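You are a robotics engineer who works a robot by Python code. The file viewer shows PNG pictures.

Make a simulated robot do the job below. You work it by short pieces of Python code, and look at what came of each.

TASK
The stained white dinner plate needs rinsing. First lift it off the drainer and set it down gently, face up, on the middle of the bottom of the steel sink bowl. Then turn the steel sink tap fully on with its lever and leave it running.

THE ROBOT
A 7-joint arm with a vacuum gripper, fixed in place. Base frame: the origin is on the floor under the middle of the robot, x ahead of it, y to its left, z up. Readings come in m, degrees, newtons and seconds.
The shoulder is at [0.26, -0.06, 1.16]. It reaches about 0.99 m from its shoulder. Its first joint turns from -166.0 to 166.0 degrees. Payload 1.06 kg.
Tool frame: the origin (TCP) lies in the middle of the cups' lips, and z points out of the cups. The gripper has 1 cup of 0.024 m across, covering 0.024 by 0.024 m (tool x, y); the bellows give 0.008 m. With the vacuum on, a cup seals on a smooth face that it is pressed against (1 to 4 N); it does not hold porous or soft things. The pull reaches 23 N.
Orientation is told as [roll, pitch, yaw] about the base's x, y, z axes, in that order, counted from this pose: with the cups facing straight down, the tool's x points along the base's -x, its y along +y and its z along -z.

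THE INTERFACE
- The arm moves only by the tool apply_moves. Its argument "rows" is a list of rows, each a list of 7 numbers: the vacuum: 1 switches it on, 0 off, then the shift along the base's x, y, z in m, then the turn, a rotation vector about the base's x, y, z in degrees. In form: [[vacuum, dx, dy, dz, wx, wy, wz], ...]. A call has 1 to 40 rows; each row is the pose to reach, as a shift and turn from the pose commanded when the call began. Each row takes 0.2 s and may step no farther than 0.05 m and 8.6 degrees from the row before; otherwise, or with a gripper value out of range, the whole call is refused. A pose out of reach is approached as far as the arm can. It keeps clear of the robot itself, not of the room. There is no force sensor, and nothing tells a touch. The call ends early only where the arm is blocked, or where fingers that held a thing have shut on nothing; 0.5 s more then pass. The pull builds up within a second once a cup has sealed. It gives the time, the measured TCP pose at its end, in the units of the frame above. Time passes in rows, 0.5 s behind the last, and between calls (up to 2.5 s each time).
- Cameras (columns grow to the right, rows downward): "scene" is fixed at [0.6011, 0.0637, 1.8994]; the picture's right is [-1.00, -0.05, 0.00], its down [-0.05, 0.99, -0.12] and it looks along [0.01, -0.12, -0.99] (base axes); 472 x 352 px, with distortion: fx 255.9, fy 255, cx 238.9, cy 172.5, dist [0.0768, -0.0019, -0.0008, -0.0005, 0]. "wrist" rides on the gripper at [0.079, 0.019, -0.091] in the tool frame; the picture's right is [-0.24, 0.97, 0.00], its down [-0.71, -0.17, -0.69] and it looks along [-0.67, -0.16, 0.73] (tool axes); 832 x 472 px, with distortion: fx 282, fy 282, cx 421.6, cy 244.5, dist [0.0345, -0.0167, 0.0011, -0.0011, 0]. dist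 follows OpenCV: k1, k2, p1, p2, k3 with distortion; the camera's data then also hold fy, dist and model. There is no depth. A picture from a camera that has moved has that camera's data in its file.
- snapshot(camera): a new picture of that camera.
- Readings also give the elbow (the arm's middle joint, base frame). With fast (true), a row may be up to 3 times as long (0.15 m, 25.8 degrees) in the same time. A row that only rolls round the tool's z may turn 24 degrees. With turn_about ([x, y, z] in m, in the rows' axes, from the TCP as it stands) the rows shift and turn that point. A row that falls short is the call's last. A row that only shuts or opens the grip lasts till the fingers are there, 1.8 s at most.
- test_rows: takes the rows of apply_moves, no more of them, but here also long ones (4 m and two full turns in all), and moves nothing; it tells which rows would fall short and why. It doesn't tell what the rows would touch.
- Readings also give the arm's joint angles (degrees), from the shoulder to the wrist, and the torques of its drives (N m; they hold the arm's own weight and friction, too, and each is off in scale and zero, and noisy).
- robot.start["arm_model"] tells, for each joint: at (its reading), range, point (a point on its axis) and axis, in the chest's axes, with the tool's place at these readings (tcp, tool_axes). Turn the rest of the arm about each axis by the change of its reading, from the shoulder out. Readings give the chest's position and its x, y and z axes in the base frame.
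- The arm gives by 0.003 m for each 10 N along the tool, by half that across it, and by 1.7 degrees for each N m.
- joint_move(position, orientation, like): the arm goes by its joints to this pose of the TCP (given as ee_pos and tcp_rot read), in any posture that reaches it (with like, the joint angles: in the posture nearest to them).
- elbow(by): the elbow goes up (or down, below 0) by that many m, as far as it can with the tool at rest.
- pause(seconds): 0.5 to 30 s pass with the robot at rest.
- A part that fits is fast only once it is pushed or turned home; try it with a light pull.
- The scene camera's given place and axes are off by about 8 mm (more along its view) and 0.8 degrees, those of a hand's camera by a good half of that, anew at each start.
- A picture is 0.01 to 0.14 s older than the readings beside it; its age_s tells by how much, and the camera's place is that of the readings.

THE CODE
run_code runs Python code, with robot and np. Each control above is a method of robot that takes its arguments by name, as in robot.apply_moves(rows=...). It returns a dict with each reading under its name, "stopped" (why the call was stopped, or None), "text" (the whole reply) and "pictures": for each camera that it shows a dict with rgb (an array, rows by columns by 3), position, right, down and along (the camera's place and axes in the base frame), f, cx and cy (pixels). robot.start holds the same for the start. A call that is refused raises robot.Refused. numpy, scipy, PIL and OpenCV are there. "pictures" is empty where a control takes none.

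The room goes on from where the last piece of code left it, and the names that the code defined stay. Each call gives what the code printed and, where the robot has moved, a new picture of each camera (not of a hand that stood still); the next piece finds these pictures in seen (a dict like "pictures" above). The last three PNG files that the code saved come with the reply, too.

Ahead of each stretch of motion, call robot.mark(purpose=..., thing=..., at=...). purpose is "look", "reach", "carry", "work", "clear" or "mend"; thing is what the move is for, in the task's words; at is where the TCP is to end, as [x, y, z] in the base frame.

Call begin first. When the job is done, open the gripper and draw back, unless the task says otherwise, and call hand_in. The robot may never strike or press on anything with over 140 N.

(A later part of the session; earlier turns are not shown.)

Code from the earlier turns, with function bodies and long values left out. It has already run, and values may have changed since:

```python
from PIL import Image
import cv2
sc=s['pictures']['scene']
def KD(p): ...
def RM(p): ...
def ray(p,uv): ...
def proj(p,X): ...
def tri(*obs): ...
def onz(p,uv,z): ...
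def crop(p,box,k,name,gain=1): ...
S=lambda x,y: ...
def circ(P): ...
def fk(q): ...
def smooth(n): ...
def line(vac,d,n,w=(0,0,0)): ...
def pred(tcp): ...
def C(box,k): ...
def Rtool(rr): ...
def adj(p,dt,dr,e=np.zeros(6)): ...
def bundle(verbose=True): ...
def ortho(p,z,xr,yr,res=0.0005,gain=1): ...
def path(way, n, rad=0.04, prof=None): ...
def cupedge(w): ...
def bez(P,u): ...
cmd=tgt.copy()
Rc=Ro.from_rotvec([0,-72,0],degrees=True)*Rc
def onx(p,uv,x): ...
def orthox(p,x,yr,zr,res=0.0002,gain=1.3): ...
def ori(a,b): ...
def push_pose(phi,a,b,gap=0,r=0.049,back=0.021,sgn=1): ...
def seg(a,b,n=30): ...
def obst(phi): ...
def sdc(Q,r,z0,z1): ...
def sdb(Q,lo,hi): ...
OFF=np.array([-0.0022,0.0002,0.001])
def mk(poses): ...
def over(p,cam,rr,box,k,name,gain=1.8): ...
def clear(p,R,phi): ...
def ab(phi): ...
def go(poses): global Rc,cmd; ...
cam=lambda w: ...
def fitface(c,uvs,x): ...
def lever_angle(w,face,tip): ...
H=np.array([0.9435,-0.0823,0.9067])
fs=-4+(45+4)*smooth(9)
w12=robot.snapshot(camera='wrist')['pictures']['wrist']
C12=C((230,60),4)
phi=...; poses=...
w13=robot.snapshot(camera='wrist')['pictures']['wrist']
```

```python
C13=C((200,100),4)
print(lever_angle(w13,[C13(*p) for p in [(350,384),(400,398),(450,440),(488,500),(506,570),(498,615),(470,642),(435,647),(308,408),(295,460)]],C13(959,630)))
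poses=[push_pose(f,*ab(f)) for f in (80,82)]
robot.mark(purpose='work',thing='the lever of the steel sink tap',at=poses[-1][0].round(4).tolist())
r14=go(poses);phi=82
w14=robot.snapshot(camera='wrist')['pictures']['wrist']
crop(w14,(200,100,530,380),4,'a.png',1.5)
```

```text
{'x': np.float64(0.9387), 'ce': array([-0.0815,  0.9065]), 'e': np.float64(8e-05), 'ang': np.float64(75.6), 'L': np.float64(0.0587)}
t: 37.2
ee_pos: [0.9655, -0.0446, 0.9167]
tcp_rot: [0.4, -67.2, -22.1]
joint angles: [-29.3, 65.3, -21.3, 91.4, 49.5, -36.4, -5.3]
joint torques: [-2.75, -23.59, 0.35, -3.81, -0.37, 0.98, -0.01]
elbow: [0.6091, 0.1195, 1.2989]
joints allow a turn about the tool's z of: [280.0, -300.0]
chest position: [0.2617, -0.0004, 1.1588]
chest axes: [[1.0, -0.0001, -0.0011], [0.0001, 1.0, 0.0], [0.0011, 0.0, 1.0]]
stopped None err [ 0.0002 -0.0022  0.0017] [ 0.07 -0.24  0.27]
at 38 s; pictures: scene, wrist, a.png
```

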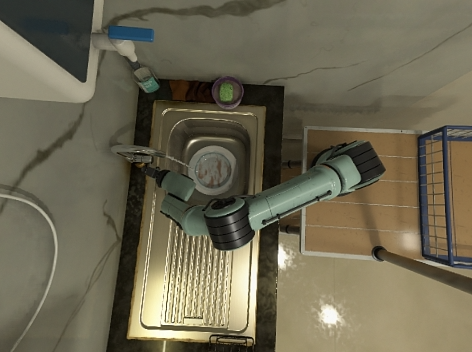

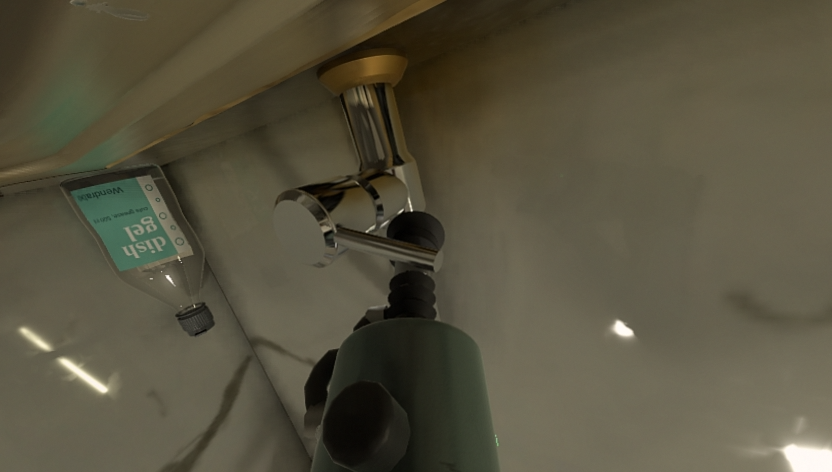

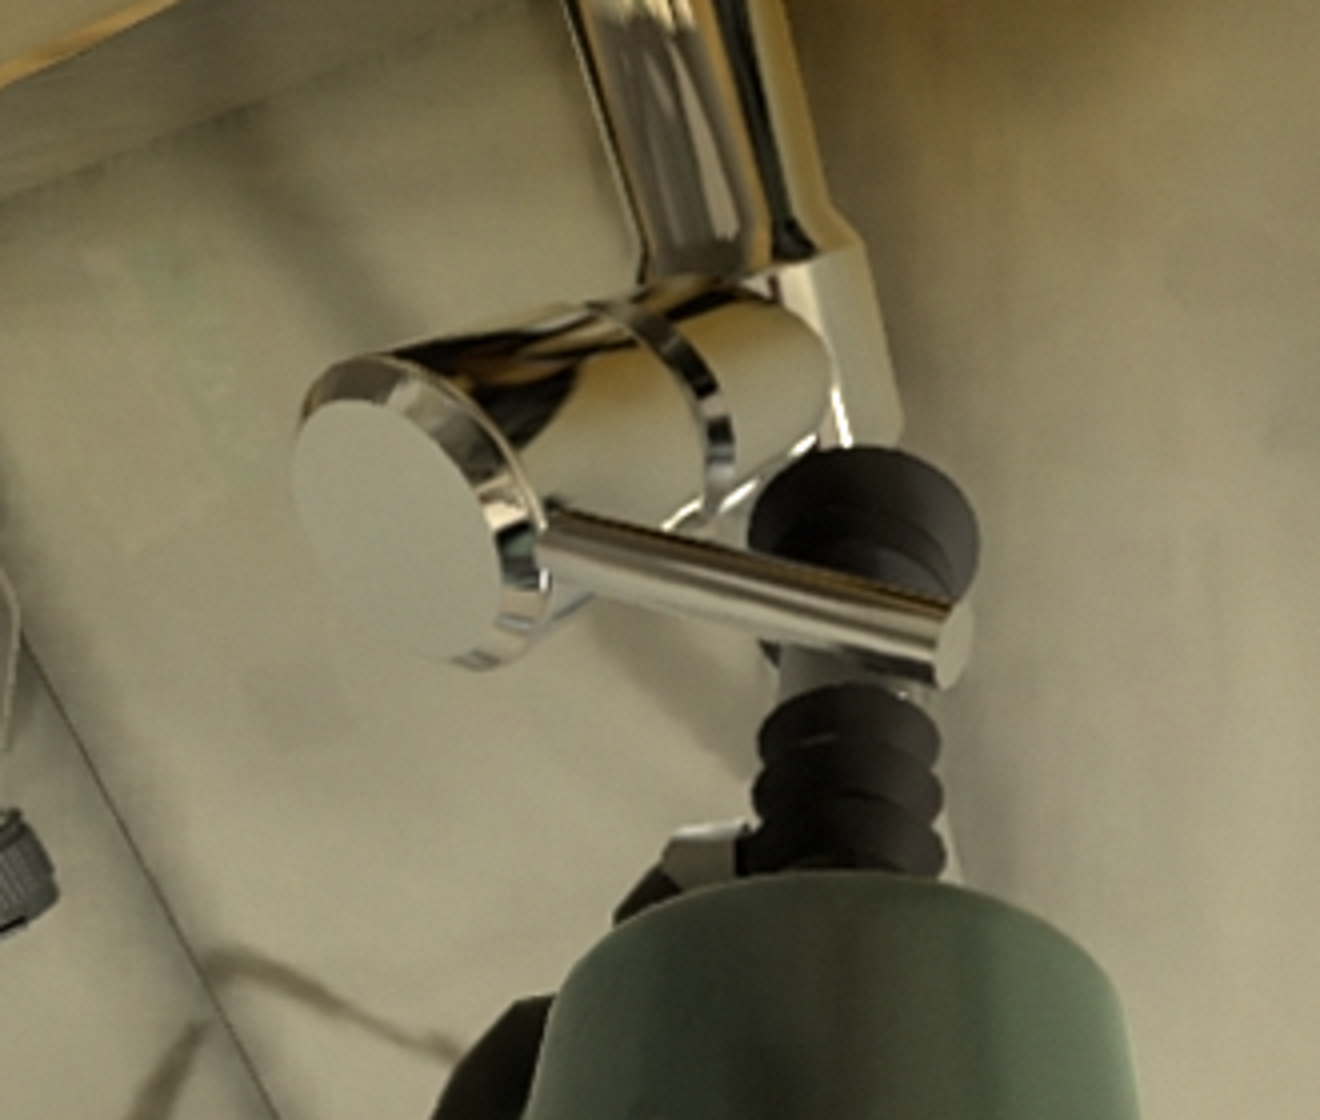

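```python
p0=cmd+OFF;pe=np.array([0.83,0.07,1.0])
poses=[(bez([p0,p0+[0.003,0.0,0.04],[0.91,0.04,0.985],pe],u),Rc) for u in smooth(11)]
ok=True
for i,(p,R) in enumerate(poses):
    c=clear(p,R,75.6);print(p.round(3),c)
    ok&=all(float(v.split(':')[1])>8 for k,v in c.items() if k!='lever' or i>2)
if ok:
    robot.mark(purpose='clear',thing='the lever of the steel sink tap',at=pe.tolist())
    r15=go(poses)
```

```text
[ 0.965 -0.042  0.918] {'lever': 'stem:-3', 'hub': 'lip:13', 'riser': 'lip:38', 'spout': 'wrist:46', 'stream': 'fl:37', 'deck': 'cam:21'}
[ 0.965 -0.041  0.925] {'lever': 'bel:2', 'hub': 'lip:18', 'riser': 'lip:40', 'spout': 'wrist:44', 'stream': 'fl:39', 'deck': 'cam:27'}
[ 0.961 -0.035  0.936] {'lever': 'lip:7', 'hub': 'lip:28', 'riser': 'lip:46', 'spout': 'wrist:46', 'stream': 'fl:44', 'deck': 'cam:34'}
[ 0.952 -0.024  0.948] {'lever': 'lip:12', 'hub': 'lip:44', 'riser': 'lip:60', 'spout': 'hose:52', 'stream': 'fl:55', 'deck': 'cam:45'}
[ 0.938 -0.007  0.961] {'lever': 'lip:31', 'hub': 'lip:65', 'riser': 'lip:82', 'spout': 'hose:61', 'stream': 'hose:68', 'deck': 'cam:61'}
[0.918 0.013 0.973] {'lever': 'lip:57', 'hub': 'lip:91', 'riser': 'lip:110', 'spout': 'hose:74', 'stream': 'hose:81', 'deck': 'cam:70'}
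[0.895 0.032 0.983] {'lever': 'lip:87', 'hub': 'lip:120', 'riser': 'lip:140', 'spout': 'hose:93', 'stream': 'hose:101', 'deck': 'cam:77'}
[0.871 0.049 0.99 ] {'lever': 'lip:116', 'hub': 'lip:147', 'riser': 'lip:169', 'spout': 'lip:113', 'stream': 'lip:117', 'deck': 'cam:85'}
[0.85  0.061 0.996] {'lever': 'lip:139', 'hub': 'lip:169', 'riser': 'lip:193', 'spout': 'lip:125', 'stream': 'lip:130', 'deck': 'cam:90'}
[0.836 0.068 0.999] {'lever': 'lip:155', 'hub': 'lip:184', 'riser': 'lip:208', 'spout': 'lip:133', 'stream': 'lip:139', 'deck': 'cam:93'}
[0.83 0.07 1.  ] {'lever': 'lip:160', 'hub': 'lip:189', 'riser': 'lip:214', 'spout': 'lip:136', 'stream': 'lip:143', 'deck': 'cam:94'}
t: 40.9
ee_pos: [0.8303, 0.07, 1.0002]
tcp_rot: [0.3, -67.2, -22.0]
joint angles: [-47.8, 48.7, -21.7, 111.6, 65.8, -42.6, -13.1]
joint torques: [0.27, -23.01, -3.15, -4.35, -0.45, -0.62, 0.02]
elbow: [0.4962, 0.1762, 1.4064]
joints allow a turn about the tool's z of: [200.0, -310.0]
chest position: [0.2618, 0.0001, 1.1588]
chest axes: [[1.0, 0.0, -0.0011], [0.0, 1.0, -0.0004], [0.0011, 0.0004, 1.0]]
stopped None err [0.0003 0.     0.0002] [ 0.03 -0.23  0.28]
at 41 s; pictures: scene, wrist
```

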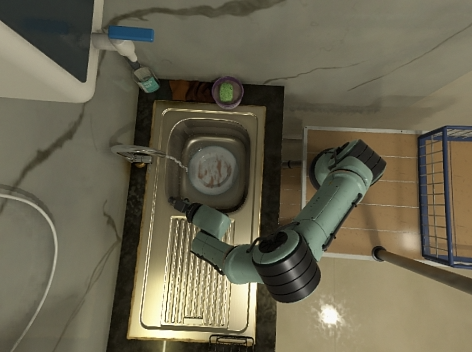

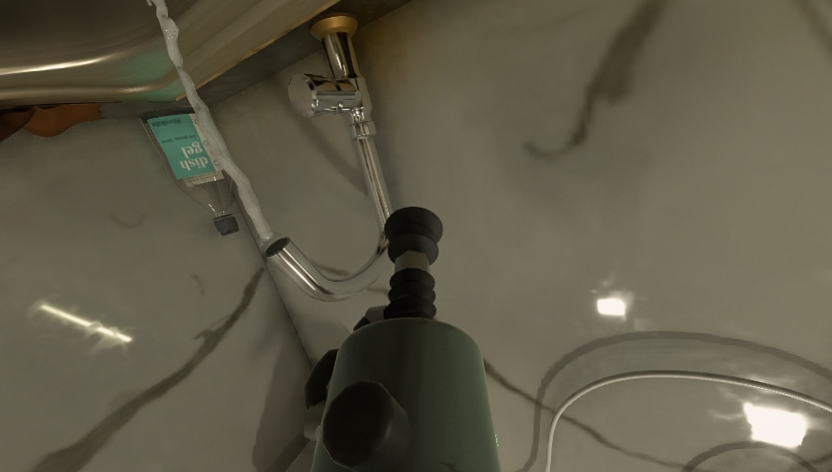

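```python
w15=seen['wrist'];s15=seen['scene']
x0,y0,k=270,50,10
im=cv2.resize(np.clip(w15['rgb'][y0:y0+100,x0:x0+120]*1.5,0,255).astype('u1'),None,fx=k,fy=k,interpolation=cv2.INTER_CUBIC)
for f,col in((75.6,(255,0,0)),(65,(0,0,255))):
    u=(proj(cam(w15),H+.059*np.array([0,np.sin(np.radians(f)),np.cos(np.radians(f))]))[0]-[x0,y0]+.5)*k
    cv2.circle(im,tuple(u.astype(int)),5,col,-1)
Image.fromarray(im).save('a.png')
Image.fromarray(np.hstack([sc['rgb'][50:230,100:290],s15['rgb'][50:230,100:290]])).resize((1520,720),Image.BICUBIC).save('b.png')
```

```text
at 41 s; pictures: a.png, b.png
```

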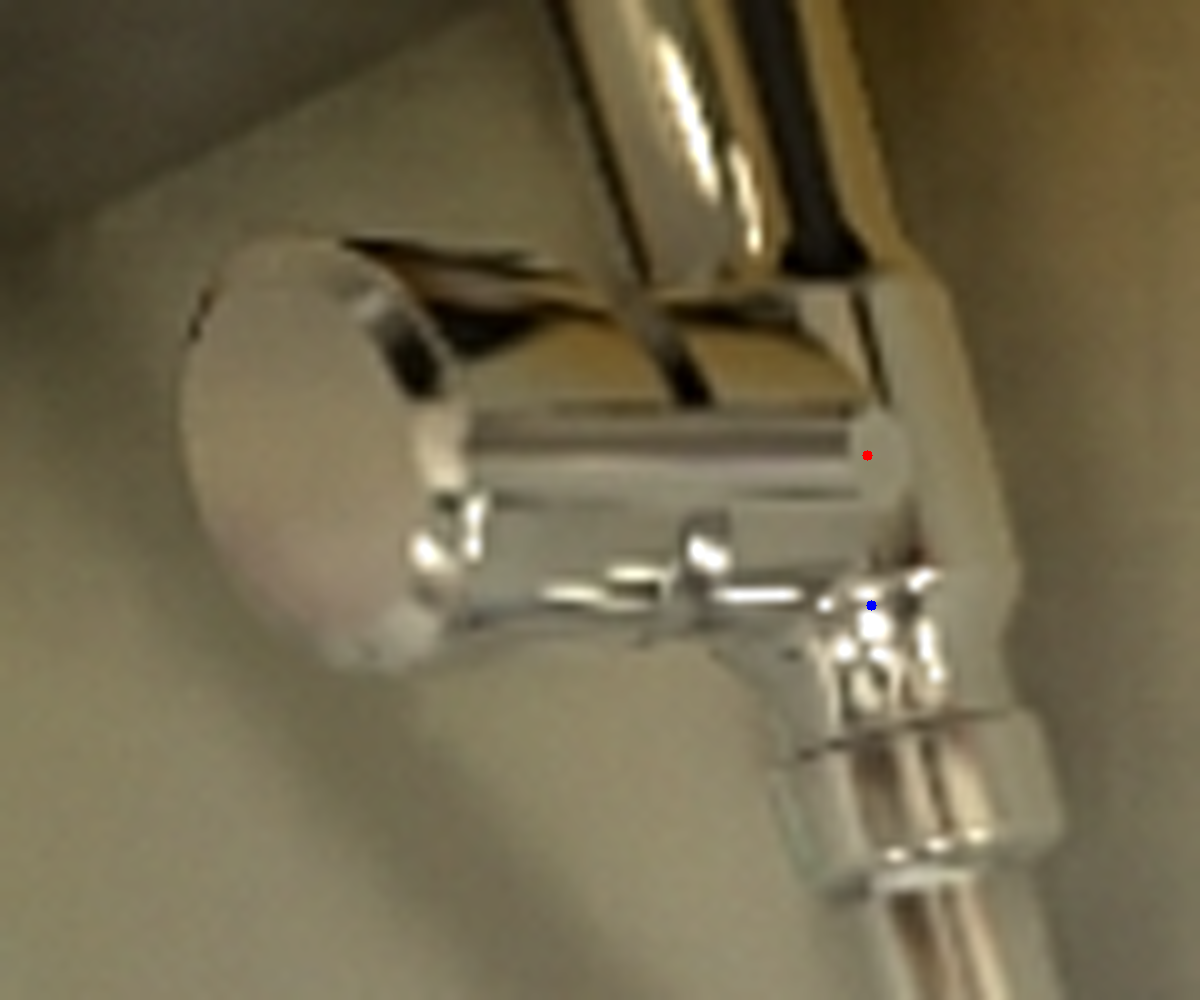

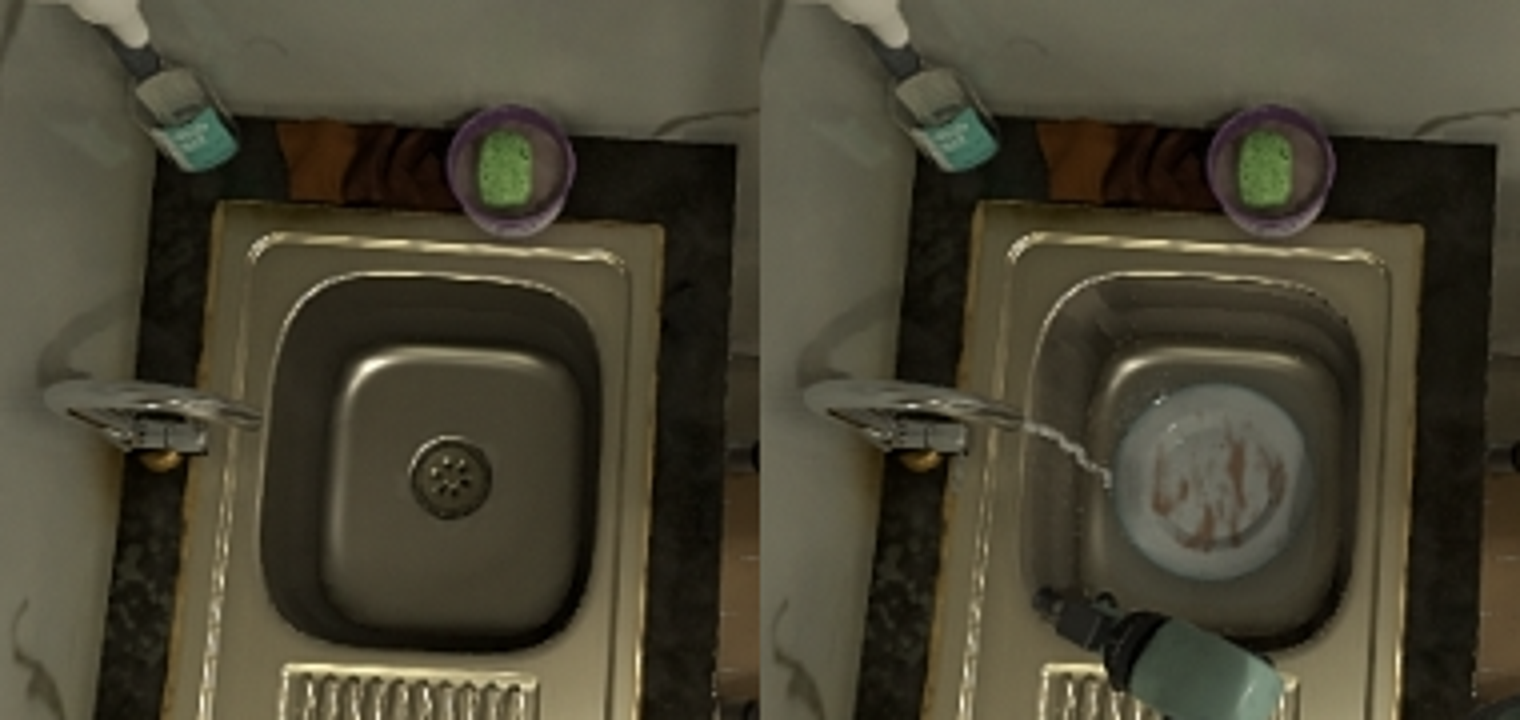

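Request:
hand_in()

```text
Handed in.
```

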